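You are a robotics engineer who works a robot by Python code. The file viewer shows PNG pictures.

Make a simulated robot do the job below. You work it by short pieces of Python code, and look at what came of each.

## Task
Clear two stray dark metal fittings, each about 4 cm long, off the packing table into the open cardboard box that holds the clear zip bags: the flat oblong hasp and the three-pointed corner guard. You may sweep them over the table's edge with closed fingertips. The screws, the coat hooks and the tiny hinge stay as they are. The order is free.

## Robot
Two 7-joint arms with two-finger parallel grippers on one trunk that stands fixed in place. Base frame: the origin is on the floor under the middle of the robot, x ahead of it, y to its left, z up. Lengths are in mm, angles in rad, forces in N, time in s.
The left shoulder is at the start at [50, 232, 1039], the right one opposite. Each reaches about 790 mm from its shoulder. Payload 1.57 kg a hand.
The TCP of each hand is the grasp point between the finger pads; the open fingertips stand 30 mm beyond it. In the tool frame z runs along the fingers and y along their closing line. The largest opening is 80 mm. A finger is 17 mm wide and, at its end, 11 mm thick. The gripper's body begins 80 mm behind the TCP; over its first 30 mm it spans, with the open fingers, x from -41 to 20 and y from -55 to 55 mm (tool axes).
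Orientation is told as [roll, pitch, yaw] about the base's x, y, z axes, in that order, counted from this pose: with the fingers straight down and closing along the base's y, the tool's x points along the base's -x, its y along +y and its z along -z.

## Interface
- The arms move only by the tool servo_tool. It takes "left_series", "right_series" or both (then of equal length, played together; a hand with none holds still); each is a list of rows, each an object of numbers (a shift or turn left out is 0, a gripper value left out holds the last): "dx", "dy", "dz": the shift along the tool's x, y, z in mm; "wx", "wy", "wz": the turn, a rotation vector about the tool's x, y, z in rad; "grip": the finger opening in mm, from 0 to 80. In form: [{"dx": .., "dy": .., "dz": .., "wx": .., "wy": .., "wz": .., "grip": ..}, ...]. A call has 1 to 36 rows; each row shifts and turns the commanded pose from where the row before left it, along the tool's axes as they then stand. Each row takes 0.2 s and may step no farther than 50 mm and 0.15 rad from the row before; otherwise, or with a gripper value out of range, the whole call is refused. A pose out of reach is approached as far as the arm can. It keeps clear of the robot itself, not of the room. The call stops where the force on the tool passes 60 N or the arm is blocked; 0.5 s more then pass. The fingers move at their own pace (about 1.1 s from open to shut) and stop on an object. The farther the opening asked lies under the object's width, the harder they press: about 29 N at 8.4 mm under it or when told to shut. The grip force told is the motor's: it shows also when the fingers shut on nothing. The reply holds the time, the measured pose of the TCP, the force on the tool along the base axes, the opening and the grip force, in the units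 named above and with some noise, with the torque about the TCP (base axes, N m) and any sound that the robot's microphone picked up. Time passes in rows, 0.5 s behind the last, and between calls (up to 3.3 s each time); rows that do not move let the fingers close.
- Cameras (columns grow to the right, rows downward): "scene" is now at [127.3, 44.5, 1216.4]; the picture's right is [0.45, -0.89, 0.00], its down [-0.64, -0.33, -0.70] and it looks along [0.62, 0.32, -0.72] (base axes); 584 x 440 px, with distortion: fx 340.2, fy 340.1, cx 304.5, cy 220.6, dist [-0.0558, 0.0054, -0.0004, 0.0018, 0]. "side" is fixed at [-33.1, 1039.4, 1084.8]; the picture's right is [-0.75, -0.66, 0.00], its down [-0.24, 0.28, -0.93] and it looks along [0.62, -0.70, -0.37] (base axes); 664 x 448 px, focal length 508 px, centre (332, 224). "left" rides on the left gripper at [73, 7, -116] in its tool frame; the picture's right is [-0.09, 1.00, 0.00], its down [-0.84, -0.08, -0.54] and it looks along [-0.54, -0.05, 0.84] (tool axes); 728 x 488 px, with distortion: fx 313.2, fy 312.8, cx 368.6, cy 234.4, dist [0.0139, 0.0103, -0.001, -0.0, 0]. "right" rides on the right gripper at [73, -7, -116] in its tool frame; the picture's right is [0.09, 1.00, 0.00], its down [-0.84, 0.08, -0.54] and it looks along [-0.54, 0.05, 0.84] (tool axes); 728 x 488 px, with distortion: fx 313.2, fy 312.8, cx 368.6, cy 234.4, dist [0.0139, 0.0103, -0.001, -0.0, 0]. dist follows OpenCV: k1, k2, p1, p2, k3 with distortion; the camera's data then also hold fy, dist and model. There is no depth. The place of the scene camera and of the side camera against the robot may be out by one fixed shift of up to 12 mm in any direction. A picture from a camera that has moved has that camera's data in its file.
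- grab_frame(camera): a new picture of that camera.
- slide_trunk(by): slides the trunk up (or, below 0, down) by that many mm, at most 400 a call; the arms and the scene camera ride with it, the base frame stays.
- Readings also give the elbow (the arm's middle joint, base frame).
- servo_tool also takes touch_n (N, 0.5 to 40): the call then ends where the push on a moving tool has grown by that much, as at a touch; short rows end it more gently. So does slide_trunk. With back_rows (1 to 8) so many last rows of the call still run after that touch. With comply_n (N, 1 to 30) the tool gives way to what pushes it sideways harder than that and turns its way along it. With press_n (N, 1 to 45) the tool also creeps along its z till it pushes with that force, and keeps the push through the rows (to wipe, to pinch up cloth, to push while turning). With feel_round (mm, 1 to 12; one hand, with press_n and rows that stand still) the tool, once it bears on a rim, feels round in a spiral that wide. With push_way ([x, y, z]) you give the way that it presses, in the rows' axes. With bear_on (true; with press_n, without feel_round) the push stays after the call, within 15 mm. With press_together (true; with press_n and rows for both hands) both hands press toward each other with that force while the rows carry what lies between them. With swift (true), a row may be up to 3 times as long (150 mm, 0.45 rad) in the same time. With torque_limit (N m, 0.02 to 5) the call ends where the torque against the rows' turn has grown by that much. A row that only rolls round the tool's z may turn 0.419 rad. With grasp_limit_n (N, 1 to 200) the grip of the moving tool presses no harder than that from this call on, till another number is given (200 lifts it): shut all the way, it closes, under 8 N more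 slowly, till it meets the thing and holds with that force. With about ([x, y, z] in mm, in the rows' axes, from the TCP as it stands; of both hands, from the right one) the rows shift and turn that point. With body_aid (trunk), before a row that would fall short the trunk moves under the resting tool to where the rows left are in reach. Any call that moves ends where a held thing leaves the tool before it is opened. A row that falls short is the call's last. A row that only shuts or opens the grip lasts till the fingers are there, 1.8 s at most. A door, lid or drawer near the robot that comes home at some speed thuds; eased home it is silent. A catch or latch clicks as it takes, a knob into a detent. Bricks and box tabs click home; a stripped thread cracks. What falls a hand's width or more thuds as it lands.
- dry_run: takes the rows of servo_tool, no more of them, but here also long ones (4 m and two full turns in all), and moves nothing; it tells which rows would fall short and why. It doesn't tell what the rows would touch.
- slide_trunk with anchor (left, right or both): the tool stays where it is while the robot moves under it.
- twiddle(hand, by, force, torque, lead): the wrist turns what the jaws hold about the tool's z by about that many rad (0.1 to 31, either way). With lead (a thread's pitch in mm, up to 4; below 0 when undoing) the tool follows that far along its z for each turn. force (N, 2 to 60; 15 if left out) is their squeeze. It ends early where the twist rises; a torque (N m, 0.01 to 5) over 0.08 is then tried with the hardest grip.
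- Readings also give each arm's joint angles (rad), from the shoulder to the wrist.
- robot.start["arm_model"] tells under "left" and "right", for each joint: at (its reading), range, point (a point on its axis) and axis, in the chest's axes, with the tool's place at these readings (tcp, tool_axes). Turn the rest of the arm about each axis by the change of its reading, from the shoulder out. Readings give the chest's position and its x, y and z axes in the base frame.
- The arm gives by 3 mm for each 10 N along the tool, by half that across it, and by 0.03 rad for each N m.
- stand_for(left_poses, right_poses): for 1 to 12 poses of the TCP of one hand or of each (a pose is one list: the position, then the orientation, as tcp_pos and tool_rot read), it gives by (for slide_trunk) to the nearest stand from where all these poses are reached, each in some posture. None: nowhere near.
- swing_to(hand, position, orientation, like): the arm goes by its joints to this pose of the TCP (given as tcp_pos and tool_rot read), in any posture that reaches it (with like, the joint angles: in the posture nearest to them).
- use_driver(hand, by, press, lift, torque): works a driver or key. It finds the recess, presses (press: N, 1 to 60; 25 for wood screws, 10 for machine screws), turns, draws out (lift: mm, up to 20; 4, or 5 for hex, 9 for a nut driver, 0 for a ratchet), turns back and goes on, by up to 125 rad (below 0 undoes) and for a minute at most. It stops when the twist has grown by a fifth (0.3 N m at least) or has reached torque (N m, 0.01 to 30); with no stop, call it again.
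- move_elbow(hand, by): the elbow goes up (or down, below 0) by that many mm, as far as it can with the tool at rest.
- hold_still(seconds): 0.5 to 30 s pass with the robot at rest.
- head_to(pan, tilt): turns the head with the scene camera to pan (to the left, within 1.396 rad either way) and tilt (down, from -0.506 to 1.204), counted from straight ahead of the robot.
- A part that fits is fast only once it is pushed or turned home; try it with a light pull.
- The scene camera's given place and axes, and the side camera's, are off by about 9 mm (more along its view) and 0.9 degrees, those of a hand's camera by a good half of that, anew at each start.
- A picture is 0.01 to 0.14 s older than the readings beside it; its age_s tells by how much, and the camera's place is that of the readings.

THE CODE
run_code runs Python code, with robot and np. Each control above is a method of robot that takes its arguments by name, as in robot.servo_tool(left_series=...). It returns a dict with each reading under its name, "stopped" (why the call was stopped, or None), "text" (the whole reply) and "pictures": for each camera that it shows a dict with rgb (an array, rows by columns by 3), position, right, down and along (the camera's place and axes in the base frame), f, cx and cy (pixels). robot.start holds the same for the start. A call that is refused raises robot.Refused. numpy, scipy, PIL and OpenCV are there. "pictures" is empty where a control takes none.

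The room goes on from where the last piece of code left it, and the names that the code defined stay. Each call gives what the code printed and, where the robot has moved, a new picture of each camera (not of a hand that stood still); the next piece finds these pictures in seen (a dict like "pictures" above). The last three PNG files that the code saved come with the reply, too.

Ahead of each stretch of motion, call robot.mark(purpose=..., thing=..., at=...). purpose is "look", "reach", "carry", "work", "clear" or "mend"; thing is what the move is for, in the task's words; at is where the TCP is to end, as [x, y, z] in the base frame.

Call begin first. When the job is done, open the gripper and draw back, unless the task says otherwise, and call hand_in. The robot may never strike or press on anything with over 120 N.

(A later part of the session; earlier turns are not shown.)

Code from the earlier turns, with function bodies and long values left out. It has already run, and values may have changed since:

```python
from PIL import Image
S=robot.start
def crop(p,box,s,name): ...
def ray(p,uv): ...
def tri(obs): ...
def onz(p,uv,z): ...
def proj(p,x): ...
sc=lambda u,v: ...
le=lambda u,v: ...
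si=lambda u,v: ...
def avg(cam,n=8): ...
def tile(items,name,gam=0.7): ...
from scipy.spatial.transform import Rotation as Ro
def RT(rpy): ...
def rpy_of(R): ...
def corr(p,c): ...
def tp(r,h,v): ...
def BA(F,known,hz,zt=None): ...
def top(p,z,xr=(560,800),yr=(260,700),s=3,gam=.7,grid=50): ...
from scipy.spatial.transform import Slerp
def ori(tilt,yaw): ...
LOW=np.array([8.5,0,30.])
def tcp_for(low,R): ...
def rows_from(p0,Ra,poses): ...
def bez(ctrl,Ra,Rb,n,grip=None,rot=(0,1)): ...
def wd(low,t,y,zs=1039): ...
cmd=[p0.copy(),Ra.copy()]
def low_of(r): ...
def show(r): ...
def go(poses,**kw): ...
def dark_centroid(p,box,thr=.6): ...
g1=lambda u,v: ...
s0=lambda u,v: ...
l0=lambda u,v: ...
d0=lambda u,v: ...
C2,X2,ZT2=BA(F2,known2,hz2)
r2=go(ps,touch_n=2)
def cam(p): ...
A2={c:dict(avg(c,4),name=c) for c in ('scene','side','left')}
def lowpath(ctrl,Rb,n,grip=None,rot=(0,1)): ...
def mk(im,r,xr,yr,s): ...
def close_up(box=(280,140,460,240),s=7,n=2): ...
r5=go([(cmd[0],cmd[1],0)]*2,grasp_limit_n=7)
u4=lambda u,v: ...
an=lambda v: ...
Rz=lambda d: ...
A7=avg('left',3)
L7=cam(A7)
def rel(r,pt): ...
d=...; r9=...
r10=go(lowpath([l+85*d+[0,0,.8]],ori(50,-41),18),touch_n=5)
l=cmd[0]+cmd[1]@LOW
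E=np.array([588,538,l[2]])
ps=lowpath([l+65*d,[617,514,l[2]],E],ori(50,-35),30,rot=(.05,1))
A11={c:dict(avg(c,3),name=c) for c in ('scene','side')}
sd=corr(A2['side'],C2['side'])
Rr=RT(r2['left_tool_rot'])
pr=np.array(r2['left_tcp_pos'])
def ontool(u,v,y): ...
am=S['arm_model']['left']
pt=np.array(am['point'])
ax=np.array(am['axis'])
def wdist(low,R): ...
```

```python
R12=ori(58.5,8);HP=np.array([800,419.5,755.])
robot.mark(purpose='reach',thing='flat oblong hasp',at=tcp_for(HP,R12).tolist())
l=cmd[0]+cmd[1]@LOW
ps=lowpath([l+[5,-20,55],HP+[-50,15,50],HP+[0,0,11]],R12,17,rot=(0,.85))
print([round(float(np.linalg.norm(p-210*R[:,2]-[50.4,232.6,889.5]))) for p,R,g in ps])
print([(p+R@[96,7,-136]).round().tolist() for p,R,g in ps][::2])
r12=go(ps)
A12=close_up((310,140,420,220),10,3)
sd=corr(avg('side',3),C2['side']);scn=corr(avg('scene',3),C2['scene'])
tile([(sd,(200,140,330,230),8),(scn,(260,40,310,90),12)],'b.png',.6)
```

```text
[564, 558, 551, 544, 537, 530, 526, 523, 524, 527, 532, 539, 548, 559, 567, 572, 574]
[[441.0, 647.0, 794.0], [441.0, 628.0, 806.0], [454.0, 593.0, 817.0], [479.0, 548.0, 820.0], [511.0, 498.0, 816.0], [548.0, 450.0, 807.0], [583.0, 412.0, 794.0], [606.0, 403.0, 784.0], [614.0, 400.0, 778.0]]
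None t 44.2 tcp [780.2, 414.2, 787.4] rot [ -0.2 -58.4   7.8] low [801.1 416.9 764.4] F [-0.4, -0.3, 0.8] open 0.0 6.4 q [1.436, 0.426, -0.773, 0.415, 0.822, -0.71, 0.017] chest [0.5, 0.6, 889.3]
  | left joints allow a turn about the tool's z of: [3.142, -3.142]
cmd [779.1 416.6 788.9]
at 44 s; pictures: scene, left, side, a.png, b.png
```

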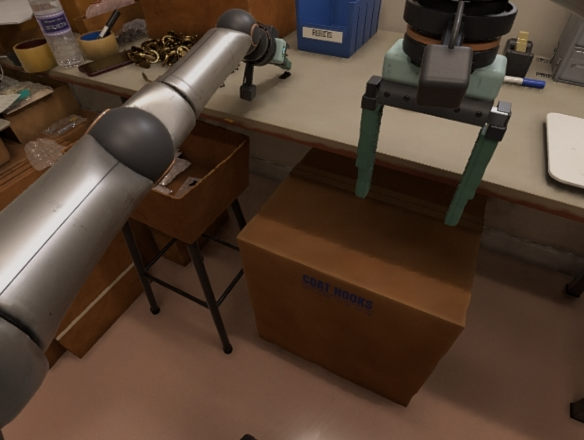

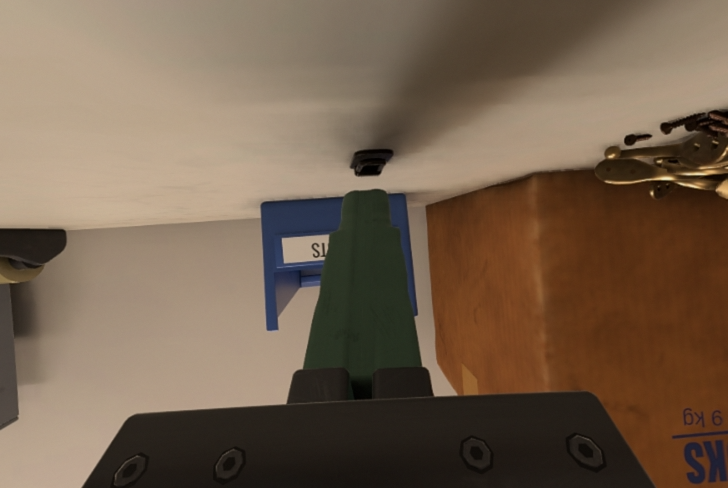

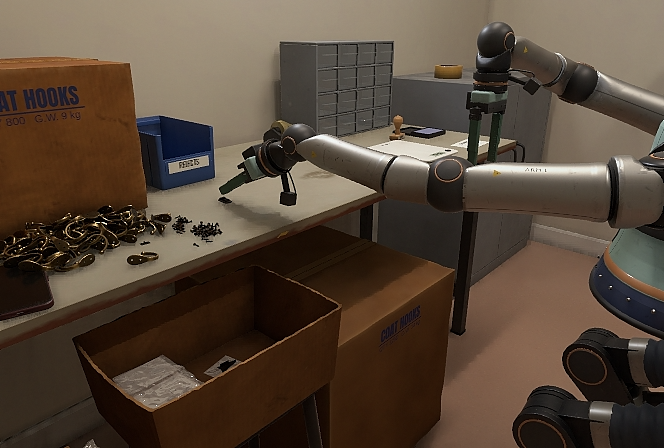

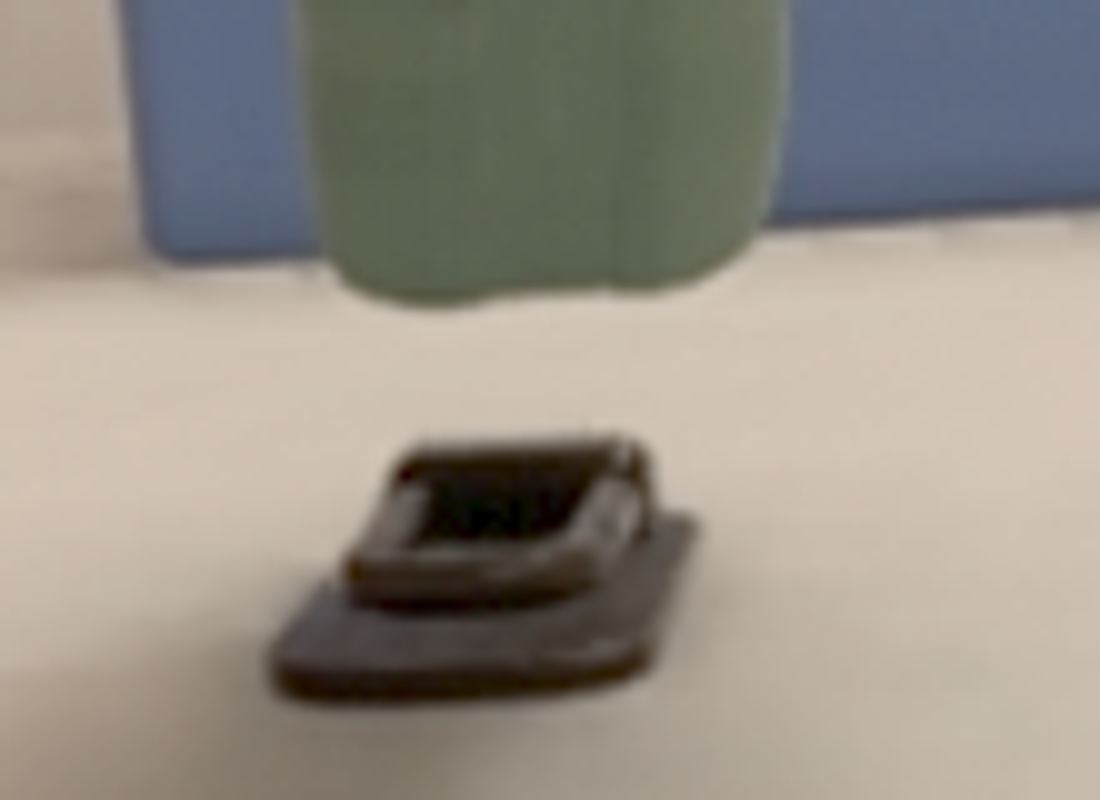

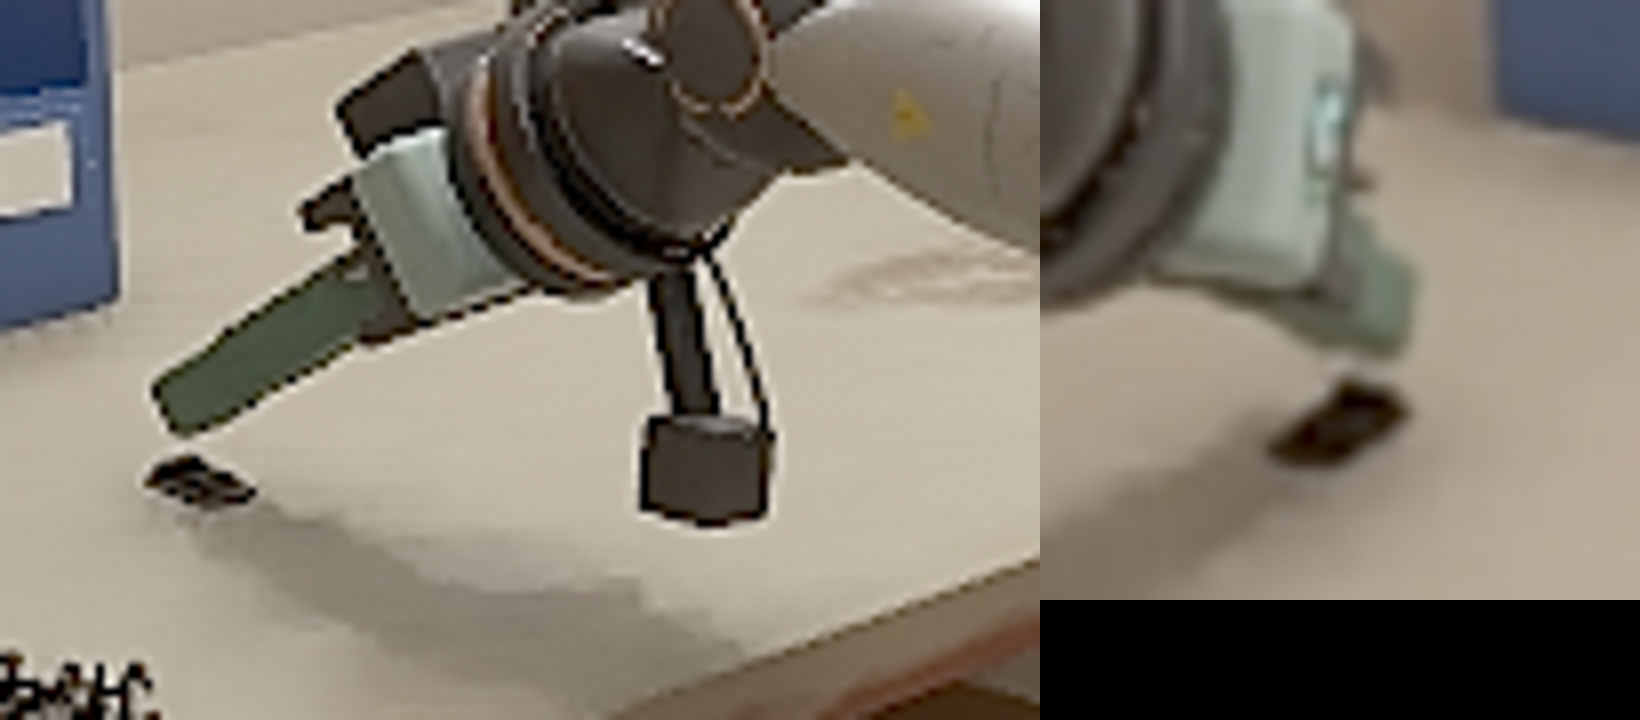

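```python
Ta=cmd[0]+[-0.8,2.4,-6.5]
ps=bez([cmd[0],Ta],cmd[1],cmd[1],4)+[(Ta-[0,0,.5*k],cmd[1]) for k in range(1,17)]
r13=go(ps,touch_n=2)
A13=close_up((310,140,420,220),10,3)
tile([(avg('side',2),(200,140,330,230),8),(avg('scene',2),(260,40,310,90),12)],'b.png',.6)
```

```text
stopped in row 20 (left hand): the force on the tool changed by as much as was asked; the commanded pose now lies on the row's line, as far along as the tool got t 48.9 tcp [779.0, 418.1, 775.7] rot [ -0.2 -58.3   7.8] low [799.9 420.9 752.7] F [0.5, -0.7, -0.3] open 0.0 6.8 q [1.415, 0.428, -0.764, 0.405, 0.827, -0.688, 0.002] chest [0.5, 0.6, 889.3]
  | left joints allow a turn about the tool's z of: [2.967, -3.142]
  | stopped in row 20 (left hand): the force on the tool changed by as much as was asked; the commanded pose now lies on the row's line, as far along as the tool got
cmd [779.  418.1 775.7]
at 49 s; pictures: scene, left, side, a.png, b.png
```

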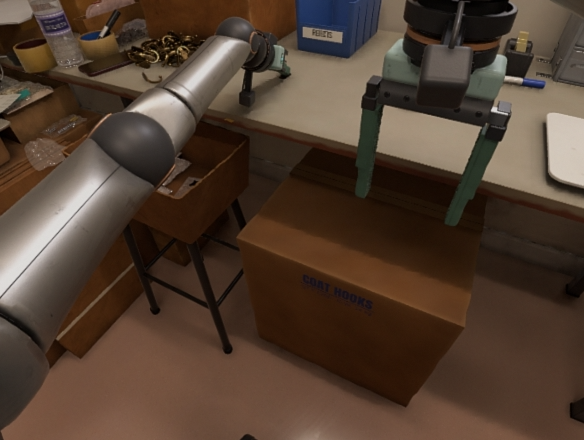

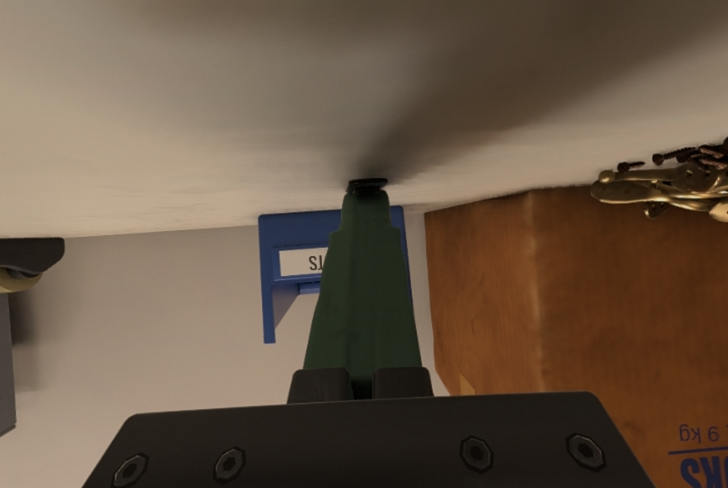

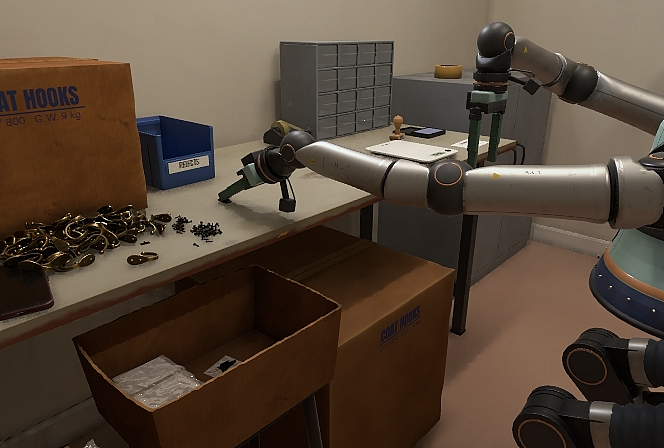

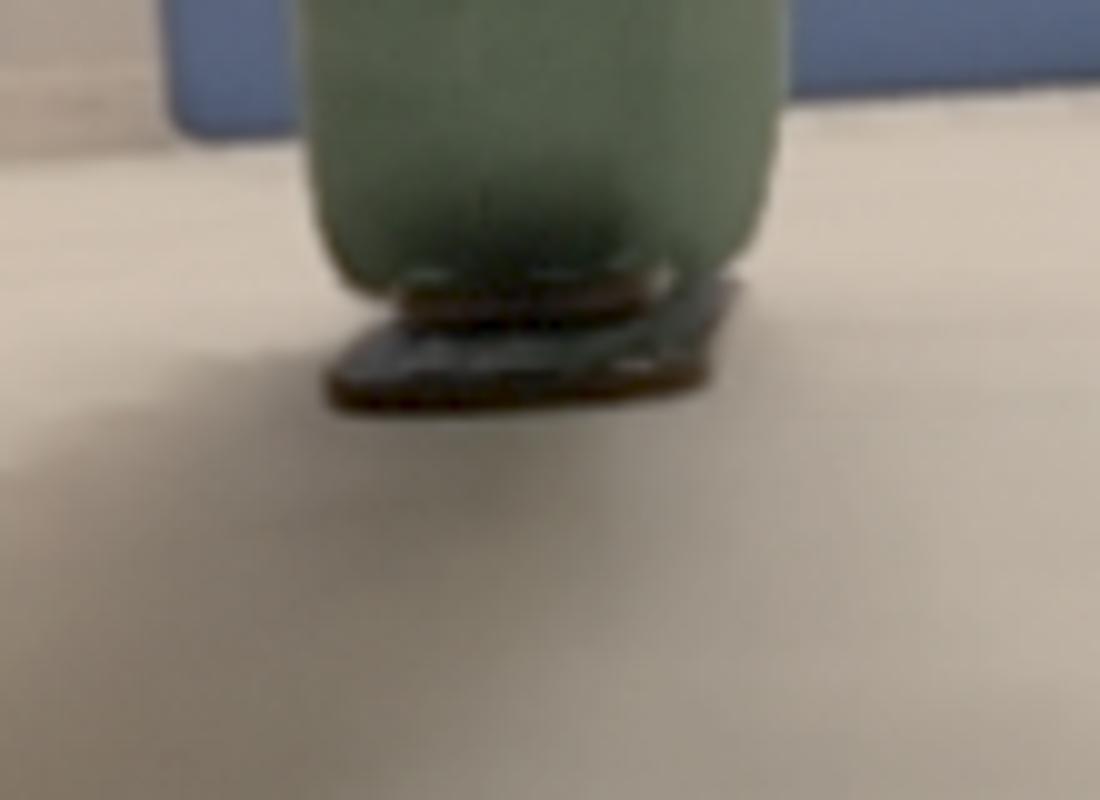

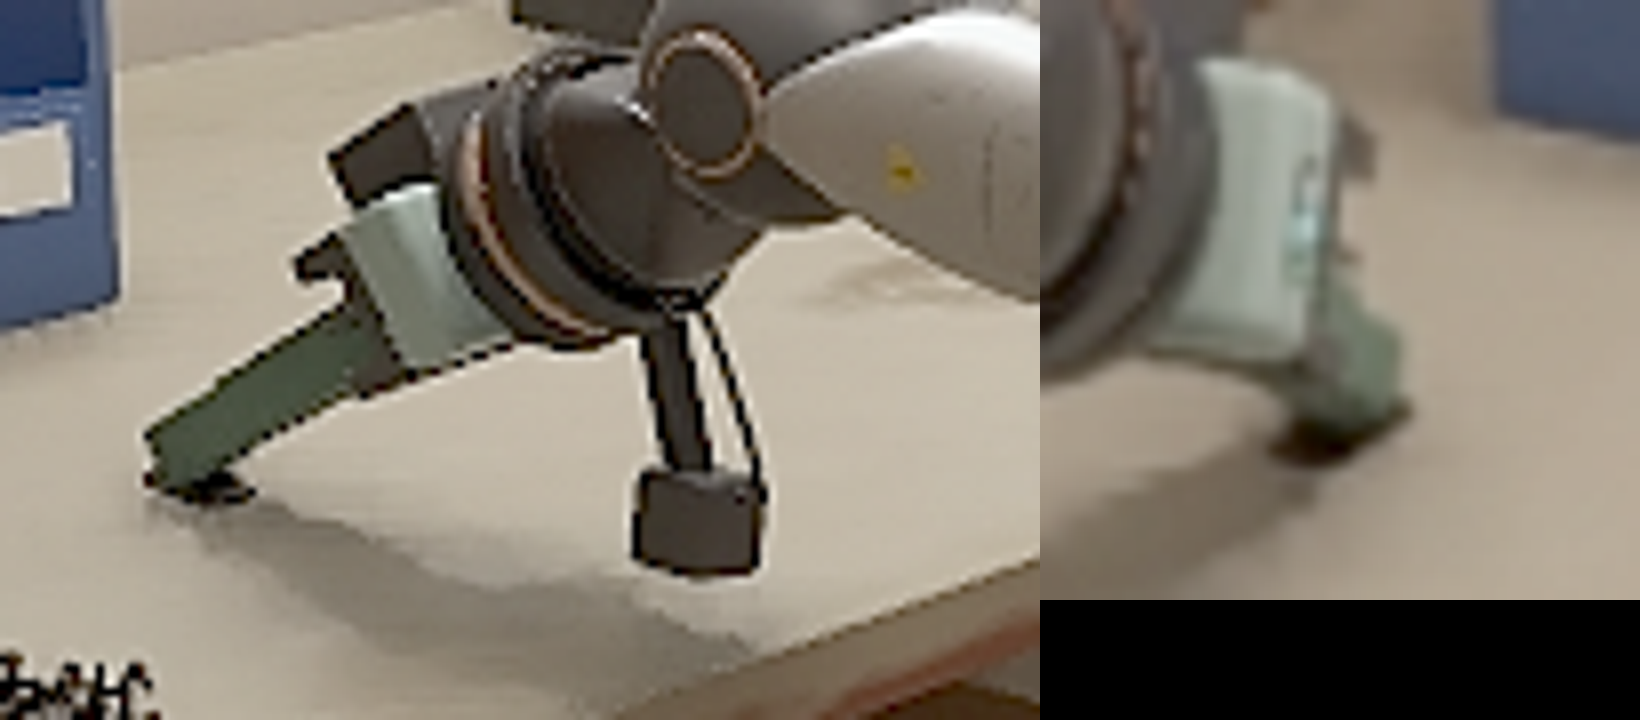

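```python
robot.mark(purpose='work',thing='flat oblong hasp',at=tcp_for((585,528,753),cmd[1]).tolist())
l=cmd[0]+cmd[1]@LOW
down=(cmd[1].T@[0,0,-1]).tolist()
r14=go(lowpath([l+[-55,10,0]],cmd[1],14),press_n=2,push_way=down)
cmd[0][2]=r14['left_tcp_pos'][2]
A14=close_up((310,140,420,220),10,3)
tile([(avg('side',2),(200,140,330,230),8),(avg('scene',2),(250,50,300,100),12)],'b.png',.6)
```

```text
None t 52.0 tcp [726.3, 428.6, 774.3] rot [ -0.5 -58.6   8.1] low [747.3 431.3 751.4] F [1.4, 0.2, 2.7] open 0.0 6.5 q [1.178, 0.709, -0.744, 1.009, 0.747, -0.857, 0.29] chest [0.4, 0.5, 889.3]
  | left joints allow a turn about the tool's z of: [3.665, -4.363]
cmd [724.  428.1 775.7]
at 52 s; pictures: scene, left, side, a.png, b.png
```

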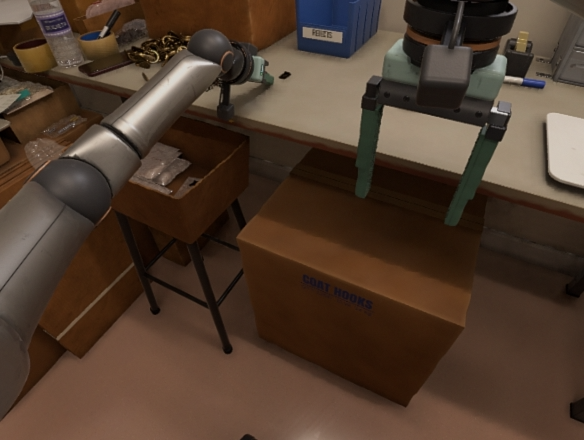

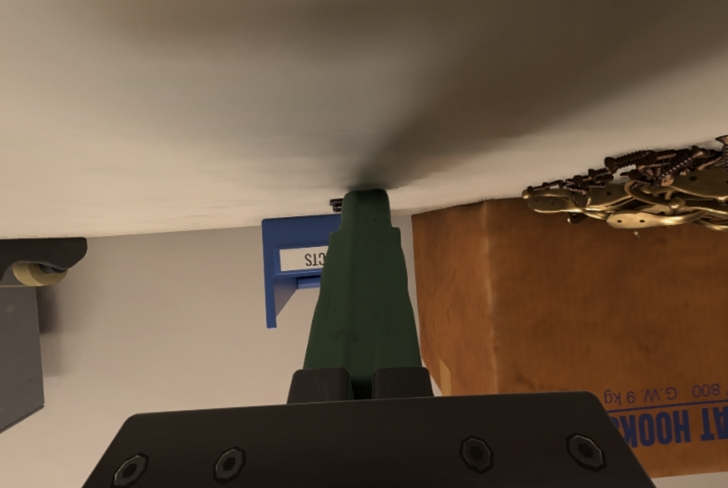

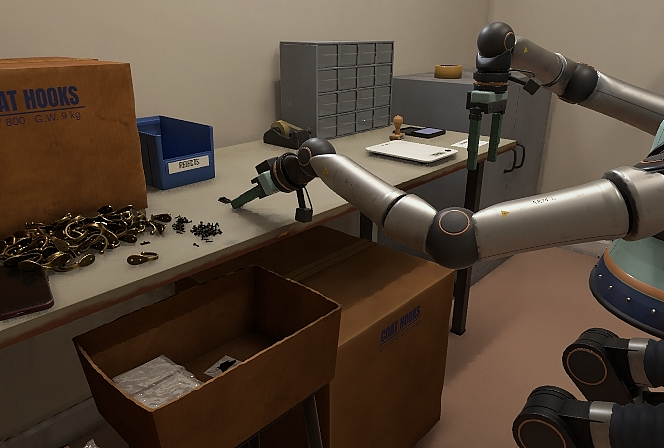

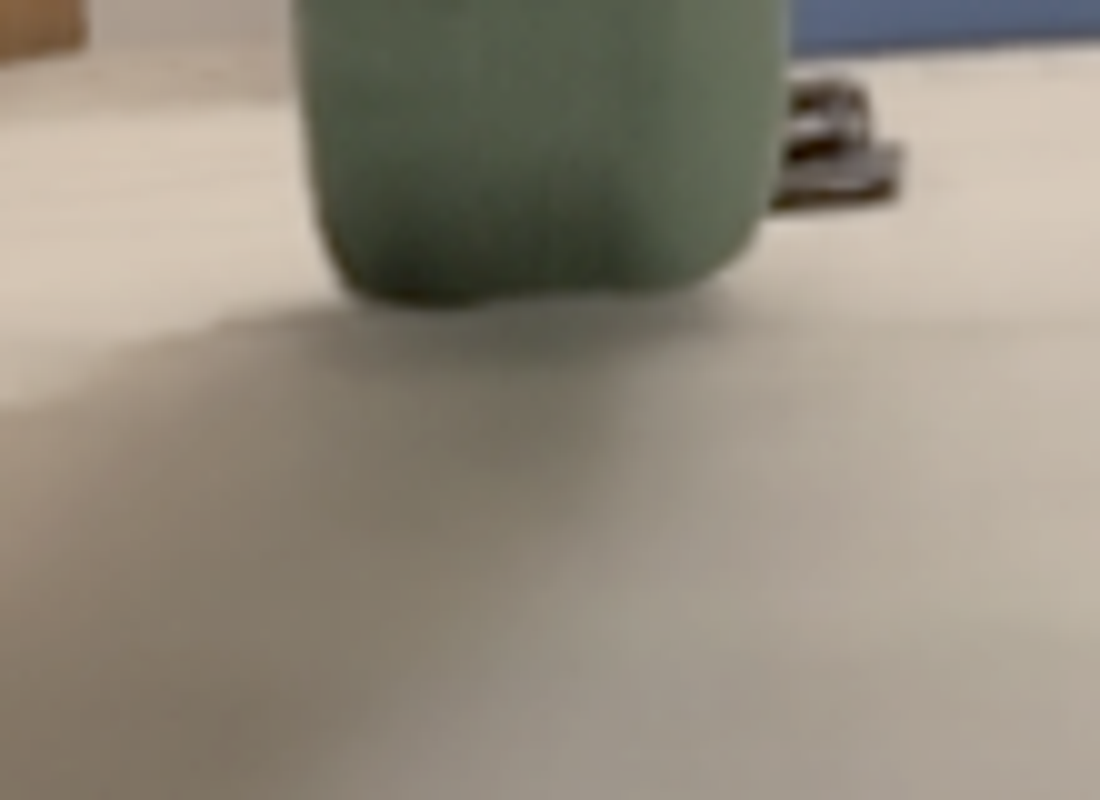

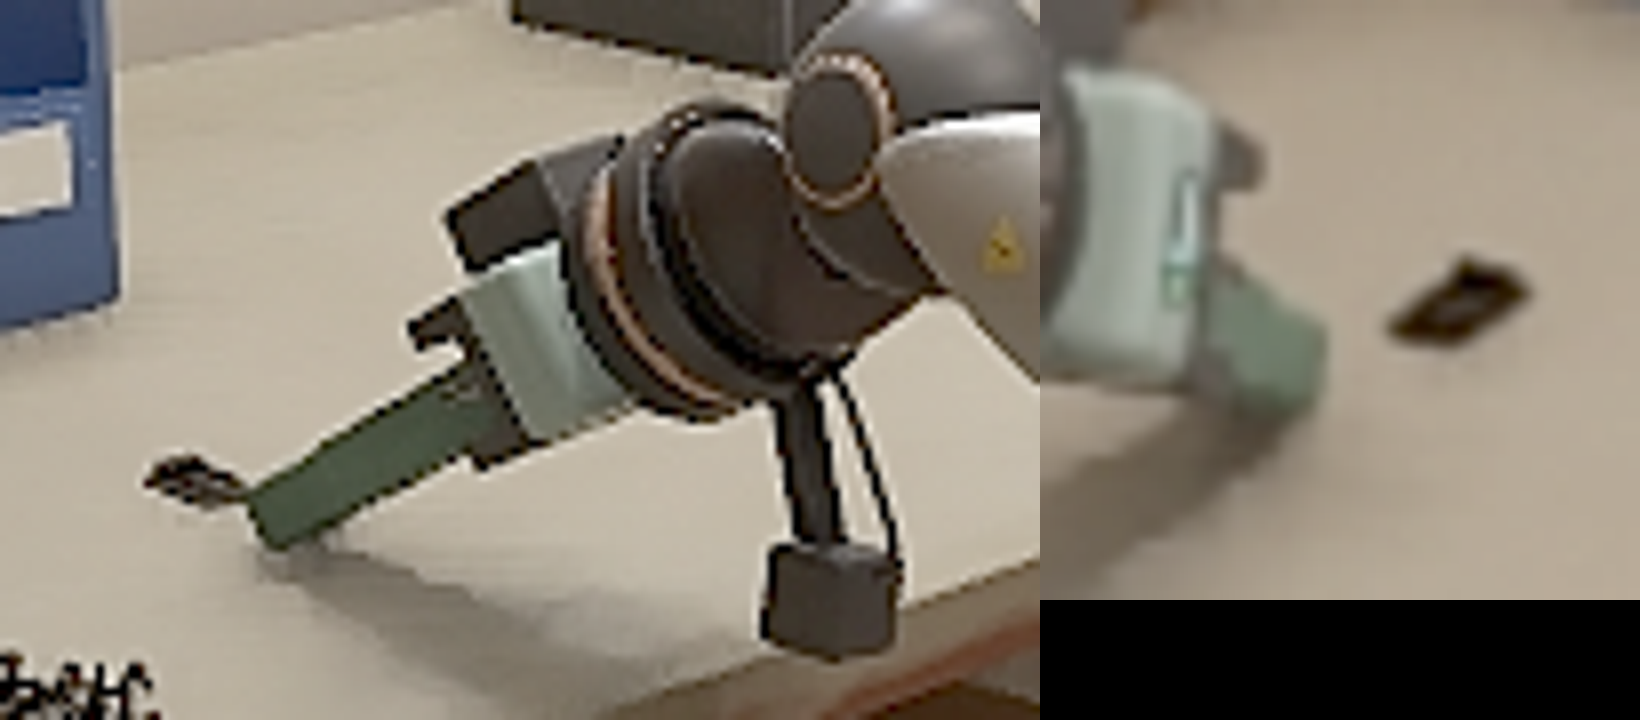

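```python
for n,r in (('r5',r5),('r9',r9),('r10',r10),('r12',r12),('r13',r13),('r14',r14)):print(n,r['left_force'],r['left_moment'],low_of(r).round(1),tp(r,'left',[82,7,-118.6]).round(1),tp(r,'left',[96,7,-136]).round(1),r['left_elbow'])
print(r14['text'])
s14=avg('side',3)
print(dark_centroid(A2['side'],(213,192,229,207)),dark_centroid(s14,(213,192,229,207)))
sc14=avg('scene',3)
print(dark_centroid(A11['scene'],(276,67,296,83)),dark_centroid(sc14,(276,67,296,83)))
tile([(sc14,(200,50,300,140),10)],'b.png',.5)
```

```text
r5 [0.0, 0.5, 1.6] [-0.03, -0.01, 0.01] [688.8 321.7 750.6] [562.9 386.8 836.8] [543.6 395.6 844. ] [295.3, 375.3, 947.2]
r9 [1.0, -1.0, 0.9] [-0.03, -0.01, -0.02] [707.3 339.4 749.4] [590.7 450.6 789.3] [573.9 465.3 789.8] [302.1, 384.1, 859.0]
r10 [0.1, 0.1, 1.5] [-0.03, -0.04, -0.02] [667.3 414.6 750.7] [550.6 525.7 790.2] [533.8 540.4 790.7] [275.3, 420.4, 858.1]
r12 [-0.4, -0.3, 0.8] [-0.01, 0.02, -0.02] [801.1 416.9 764.4] [636.6 402.1 779.7] [614.6 399.2 776.9] [323.5, 341.3, 866.0]
r13 [0.5, -0.7, -0.3] [0.02, 0.03, 0.01] [799.9 420.9 752.7] [635.4 405.7 768.3] [613.4 402.7 765.6] [320.9, 341.2, 857.9]
r14 [1.4, 0.2, 2.7] [0.04, -0.08, -0.02] [747.3 431.3 751.4] [582.7 416.2 766.2] [560.8 413.3 763.3] [272.4, 413.5, 811.0]
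t: 52.0
left_tcp_pos: [726.3, 428.6, 774.3]
left_tool_rot: [-0.008, -1.022, 0.141]
left_force: [1.4, 0.2, 2.7]
left_moment: [0.04, -0.08, -0.02]
left_opening: 0.0
left_finger_force: 6.5
left_joint angles: [1.178, 0.709, -0.744, 1.009, 0.747, -0.857, 0.29]
left_elbow: [272.4, 413.5, 811.0]
right_tcp_pos: [405.2, 63.8, 859.8]
right_tool_rot: [0.001, -0.001, -0.003]
right_force: [1.2, 0.6, -0.2]
right_moment: [0.0, -0.01, 0.02]
right_opening: 80.1
right_finger_force: 0.1
right_joint angles: [1.868, -0.054, -1.325, 1.23, -1.356, 1.878, -1.785]
right_elbow: [329.6, -195.8, 977.5]
left joints allow a turn about the tool's z of: [3.665, -4.363]
trunk travel left (down, up): [-57.0, 386.0]
chest position: [0.4, 0.5, 889.3]
chest axes: [[1.0, 0.0, 0.0001], [0.0, 1.0, 0.0002], [-0.0001, -0.0002, 1.0]]
head pan, tilt: [0.471, 0.799]
(np.float64(223.51004196127047), np.float64(199.81136183799467)) (np.float64(223.5102162400706), np.float64(199.80721535745806))
(np.float64(284.57837071269), np.float64(75.00006023040868)) (np.float64(284.557121482166), np.float64(75.0704501947323))
at 52 s; pictures: b.png
```

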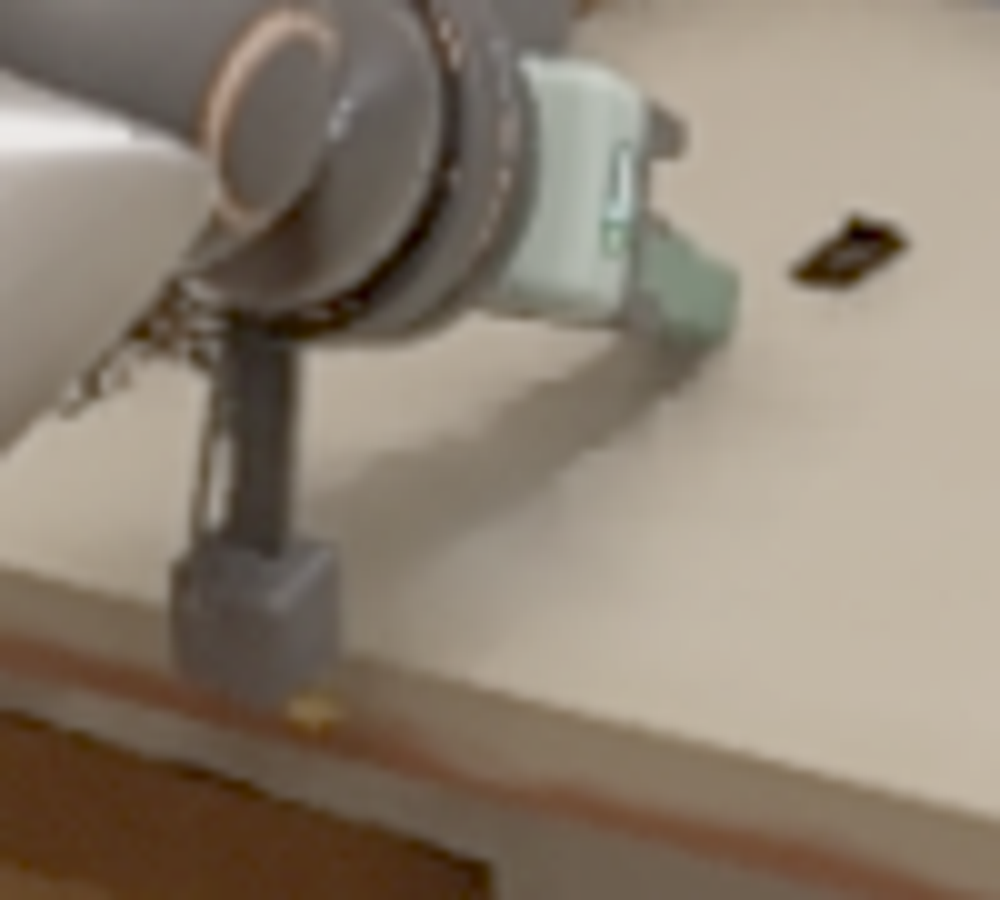

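```python
cmd[0]=np.array(r14['left_tcp_pos']);cmd[1]=RT(r14['left_tool_rot'])
TIP=np.array([0,0,30.]);LOW2=np.array([-8.5,0,30.])
def ori2(t,y,roll=-np.pi): return ori(t,y)@Ro.from_rotvec([0,0,roll]).as_matrix()
def rollpath(low,t,y,n=29):
    Rb=ori2(t,y);e=np.array(low,float)-Rb@LOW2+Rb@TIP;s0=cmd[0]+cmd[1]@TIP
    pos=bez([s0,s0+[0,0,55],e+[-25,0,35],e],Rb,Rb,n)
    v=np.minimum(np.minimum((np.arange(n)+.3)/6,(n-np.arange(n)-.6)/5),1);s=np.cumsum(v)/v.sum()
    sl=Slerp([0,1],Ro.from_matrix([cmd[1],ori(t,y)]));out=[]
    for k in range(n):
        R=sl(min(1,s[k]**1.3)).as_matrix()@Ro.from_rotvec([0,0,-np.pi*s[k]]).as_matrix()
        out.append((pos[k][0]-R@TIP,R,None))
    return out
hull=np.array([[96,-6,-136],[96,20,-136],[82,-6,-118],[82,20,-118]]+[[x,y,-80] for x in(-41,20) for y in(-55,55)]+[[x,y,30] for x in(-8.5,8.5) for y in(-11,11)],float)
for t,y,x in ((68,8,821),(68,6,821),(69,8,823),(69,6,823),(69,4,822),(69,2,821),(70,6,825)):
    ps=rollpath((x,420,766),t,y);Rb=ps[-1][1]
    ps2=ps+[(ps[-1][0]-[0,0,8],Rb),(ps[-1][0]-[0,0,16],Rb)]+[(np.array(q)-R@LOW2,R) for q,R in [((800,421,750),ori2(t-4,y-3)),((760,427,750),ori2(t-14,-8)),((690,450,750),ori2(48,-22)),((590,525,750),ori2(45,-32))]]
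    rows=rows_from(cmd[0],cmd[1],ps2)
    print(t,y,x,round(np.linalg.norm(ps2[-5][0]-210*Rb[:,2]-[50.4,232.6,889.5]),1),robot.dry_run(left_series=rows)['text'])
print(max(np.linalg.norm([r['wx'],r['wy'],r['wz']]) for r in rows[:29]))
print([round((p+hull[:8]@R.T)[:,2].min()) for p,R,g in ps])
```

```text
68 8 821 576.7 every row is in reach
68 6 821 577.9 every row is in reach
69 8 823 577.3 every row is in reach
69 6 823 578.5 every row is in reach
69 4 822 579.1 every row is in reach
69 2 821 580.1 every row is in reach
70 6 825 579.1 every row is in reach
0.13504227258816978
[764, 764, 765, 767, 769, 773, 779, 786, 792, 793, 794, 796, 798, 800, 799, 793, 788, 782, 778, 774, 771, 769, 768, 769, 770, 771, 772, 773, 773]
at 52 s; pictures: scene, side
```

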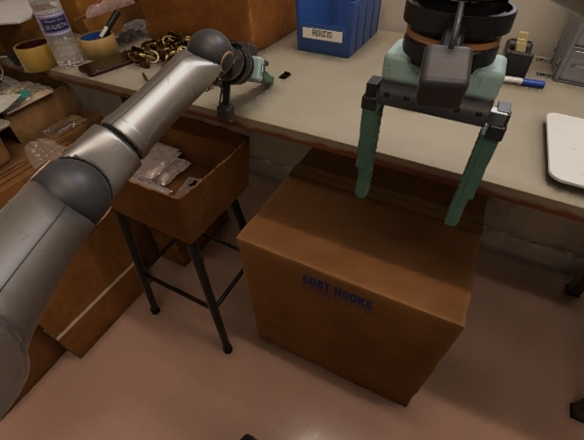

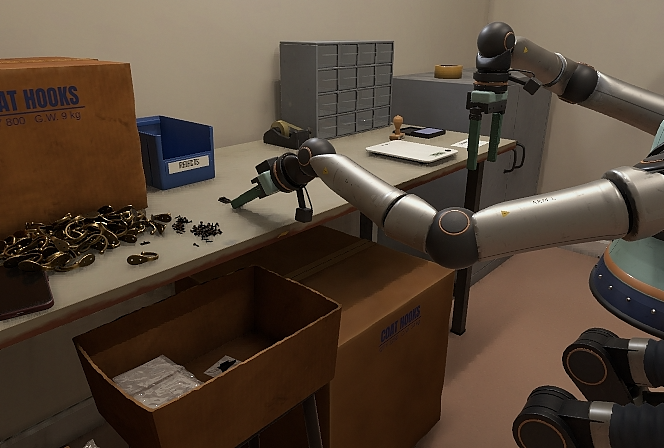

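```python
ps=rollpath((821,420,767),68,7)
robot.mark(purpose='mend',thing='flat oblong hasp',at=(ps[-1][0]-[0,0,17]).tolist())
LOW=LOW2.copy()
r15=go(ps)
print(r15['left_elbow'],r15['left_moment'])
tile([(avg('side',3),(200,130,330,230),8),(avg('scene',3),(250,40,310,105),12)],'b.png',.6)
```

```text
None t 58.1 tcp [793.4, 417.4, 784.4] rot [  -0.5   68.  -173.3] low [817.8 420.5 765.3] F [0.8, -0.7, 1.0] open 0.0 6.4 q [1.302, 0.274, 0.068, 0.435, 0.271, -0.578, 2.857] chest [0.5, 0.6, 889.7]
  | left joints allow a turn about the tool's z of: [6.283, -0.175]
cmd [796.6 417.  786.1]
[326.1, 314.0, 833.3] [0.03, -0.02, -0.03]
at 58 s; pictures: scene, left, side, b.png
```

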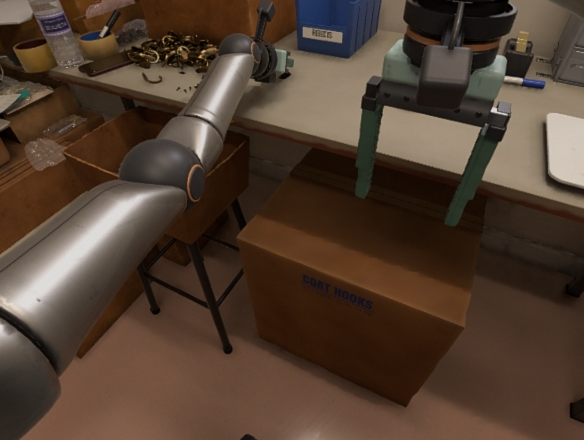

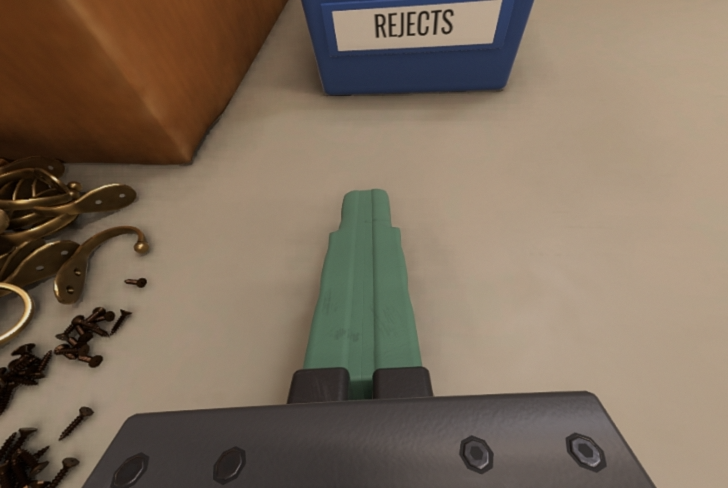

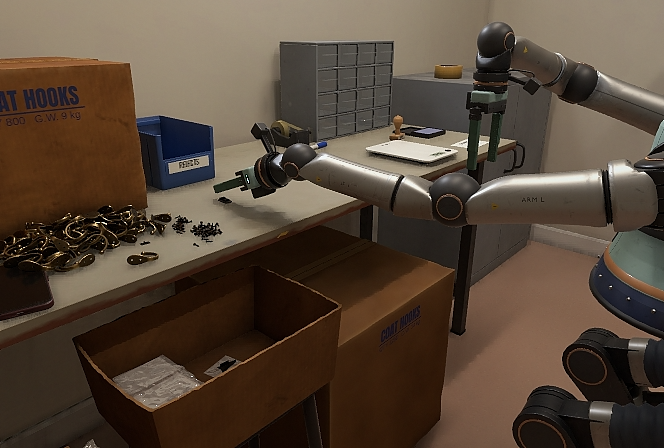

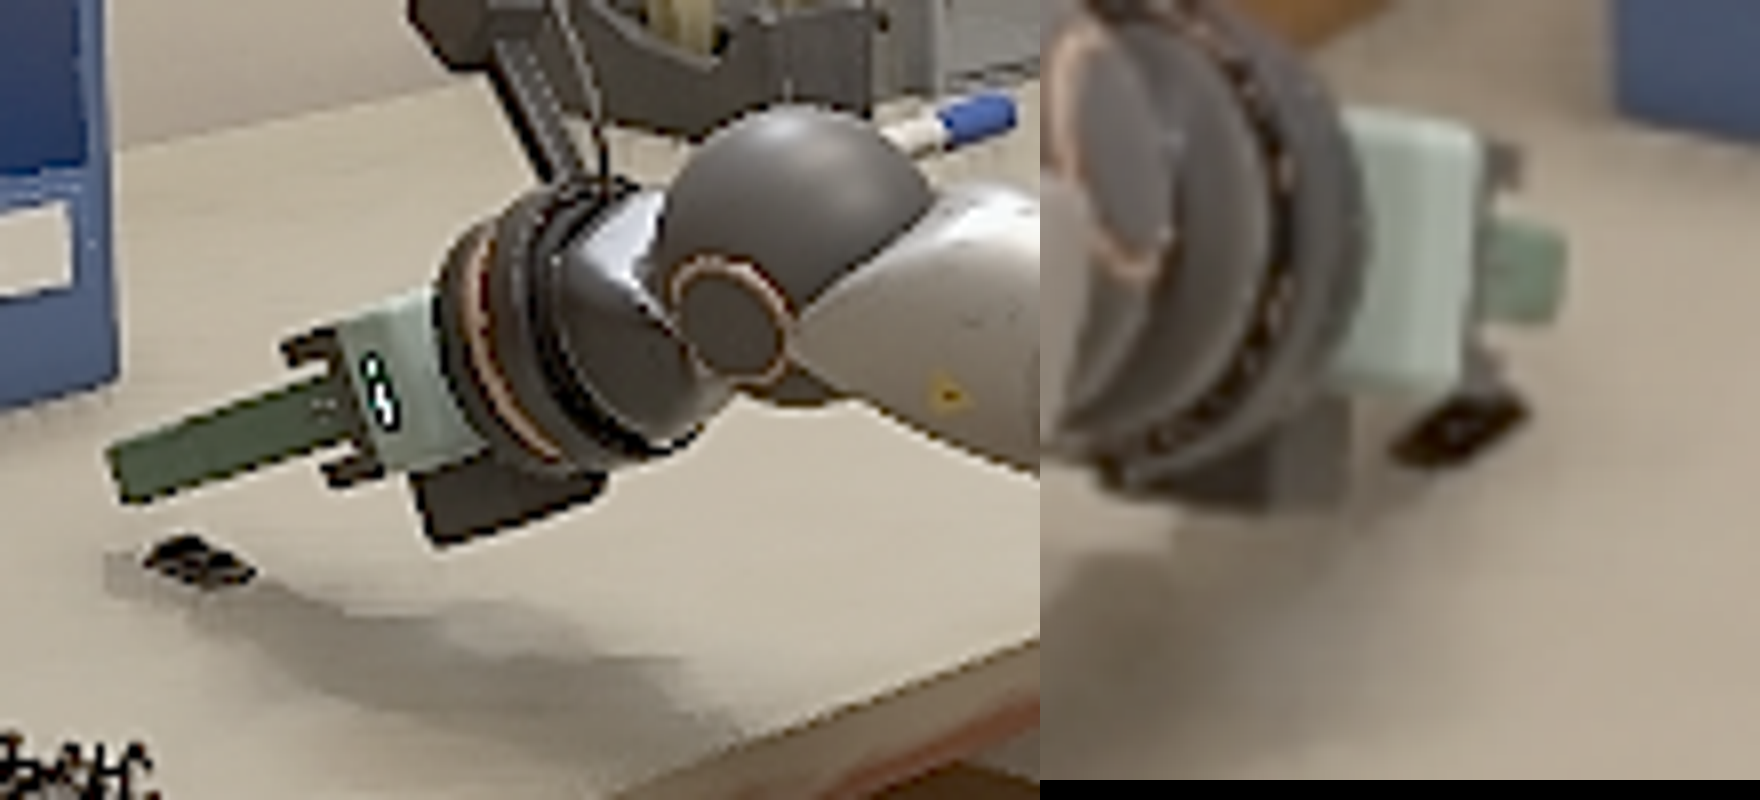

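```python
sd=corr(avg('side',4),C2['side'])
def ony(p,uv,y):
    o,v=ray(p,uv);return (o+v*(y-o[1])/v[1]).round(1)
f=lambda u,v:(200+u/8-.5,130+v/8-.5)
print('tip',ony(sd,f(126,503),429),'hasp far',ony(sd,f(145,561),428),'hasp near L',ony(sd,f(208,590),428),'near R',ony(sd,f(256,574),412),'motor',ony(sd,f(435,546),424))
print(proj(sd,tp(r15,'left',[-8.5,-9,30])),f(126,503))
cmd[0]=np.array(r15['left_tcp_pos']);cmd[1]=RT(r15['left_tool_rot'])
for dx in (3,4,5,6,7):
    print(dx,robot.dry_run(left_series=rows_from(cmd[0],cmd[1],[(cmd[0]+[dx,0,-6],cmd[1]),(cmd[0]+[dx,0,-19],cmd[1])]))['text'])
tile([(sd,(205,170,275,215),20)],'b.png',.6)
```

```text
tip [815.6 429.  767. ] hasp far [810.7 428.  751.9] hasp near L [784.2 428.  750. ] near R [784.9 412.  750.2] motor [696.7 424.  780.3]
[214.7897964  193.09518466] (215.25, 192.375)
3 every row is in reach
4 every row is in reach
5 every row is in reach
6 every row is in reach
7 every row is in reach
at 58 s; pictures: scene, side, b.png
```

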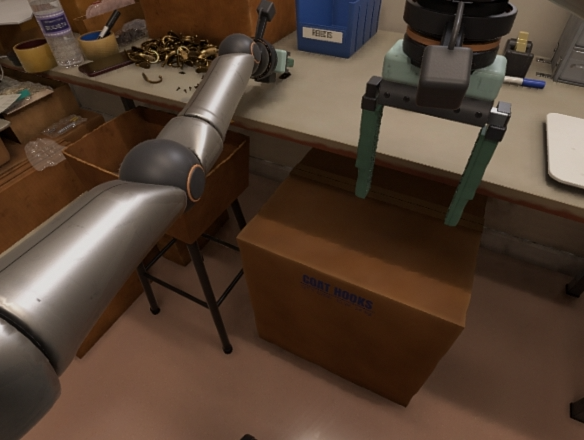

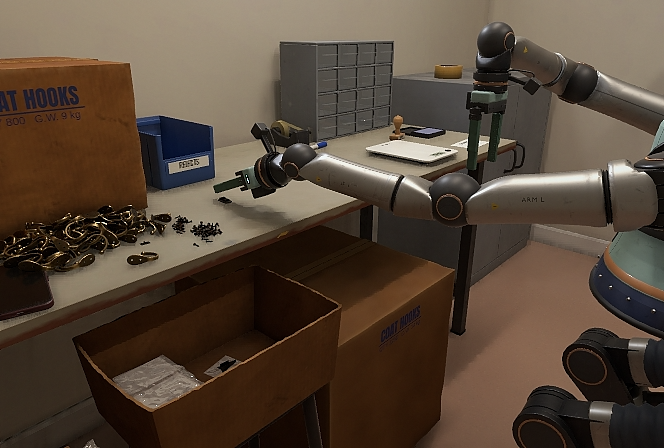

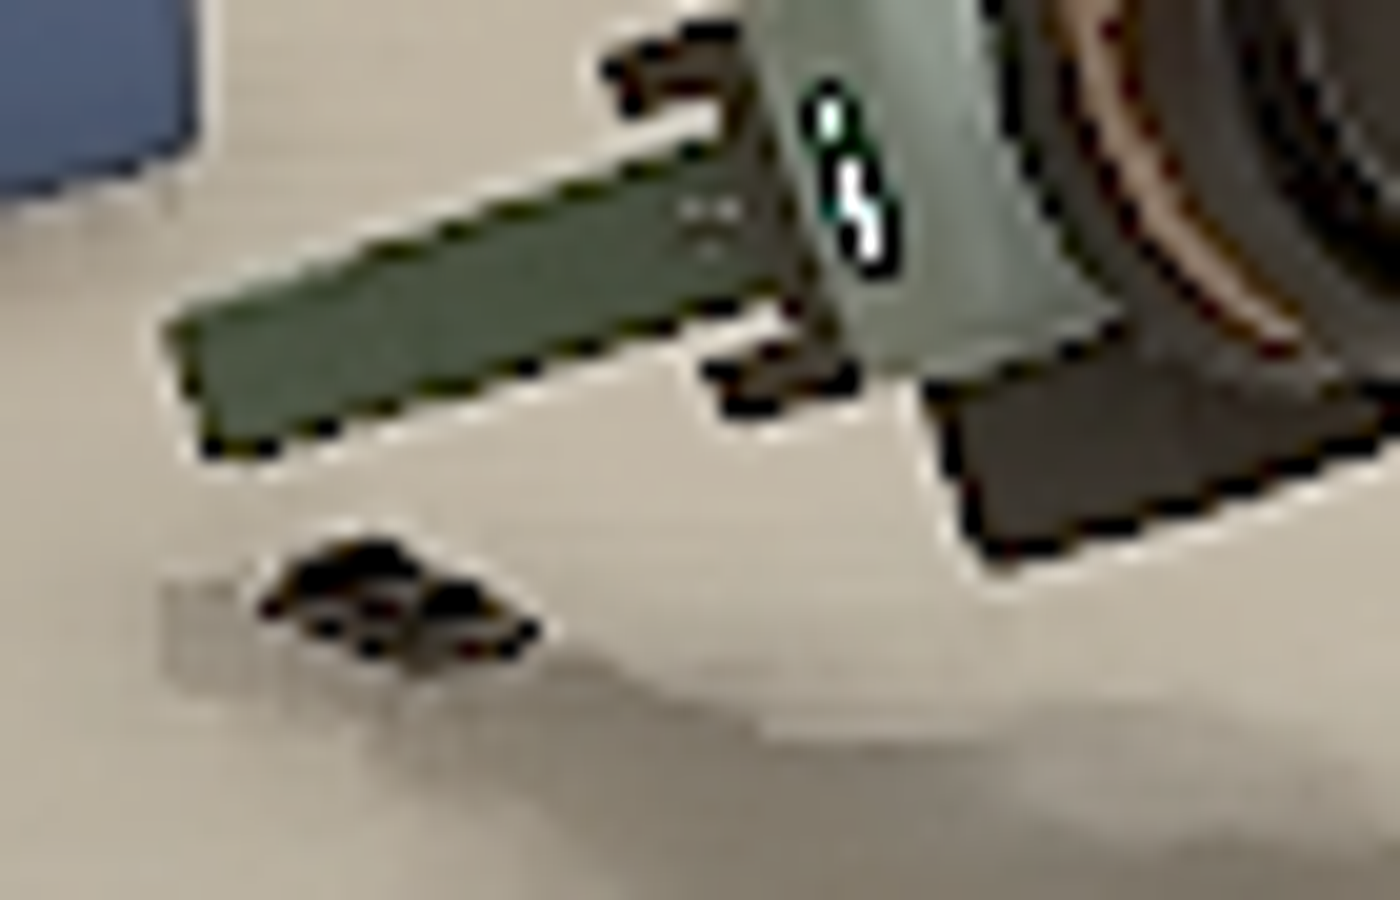

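```python
Ta=cmd[0]+[5,0,-11]
ps=bez([cmd[0],cmd[0]+[5,0,-2],Ta],cmd[1],cmd[1],6)+[(Ta-[0,0,.55*k],cmd[1]) for k in range(1,19)]
r16=go(ps,touch_n=2);print(r16['left_moment'])
s16=avg('side',4)
tile([(s16,(205,170,275,215),16),(avg('scene',3),(260,50,310,105),13)],'b.png',.6)
```

```text
stopped in row 13 (left hand): the force on the tool changed by as much as was asked; the commanded pose now lies on the row's line, as far along as the tool got t 61.3 tcp [800.5, 418.0, 771.4] rot [  -0.7   68.  -173.4] low [824.9 421.2 752.3] F [-0.4, 0.0, 0.8] open 0.0 6.8 q [1.393, 0.274, 0.068, 0.213, 0.312, -0.452, 2.777] chest [0.2, -0.4, 887.5]
  | left joints allow a turn about the tool's z of: [5.934, -0.175]
  | stopped in row 13 (left hand): the force on the tool changed by as much as was asked; the commanded pose now lies on the row's line, as far along as the tool got
cmd [800.5 418.  771.4]
[-0.01, -0.02, 0.01]
at 61 s; pictures: scene, left, side, b.png
```

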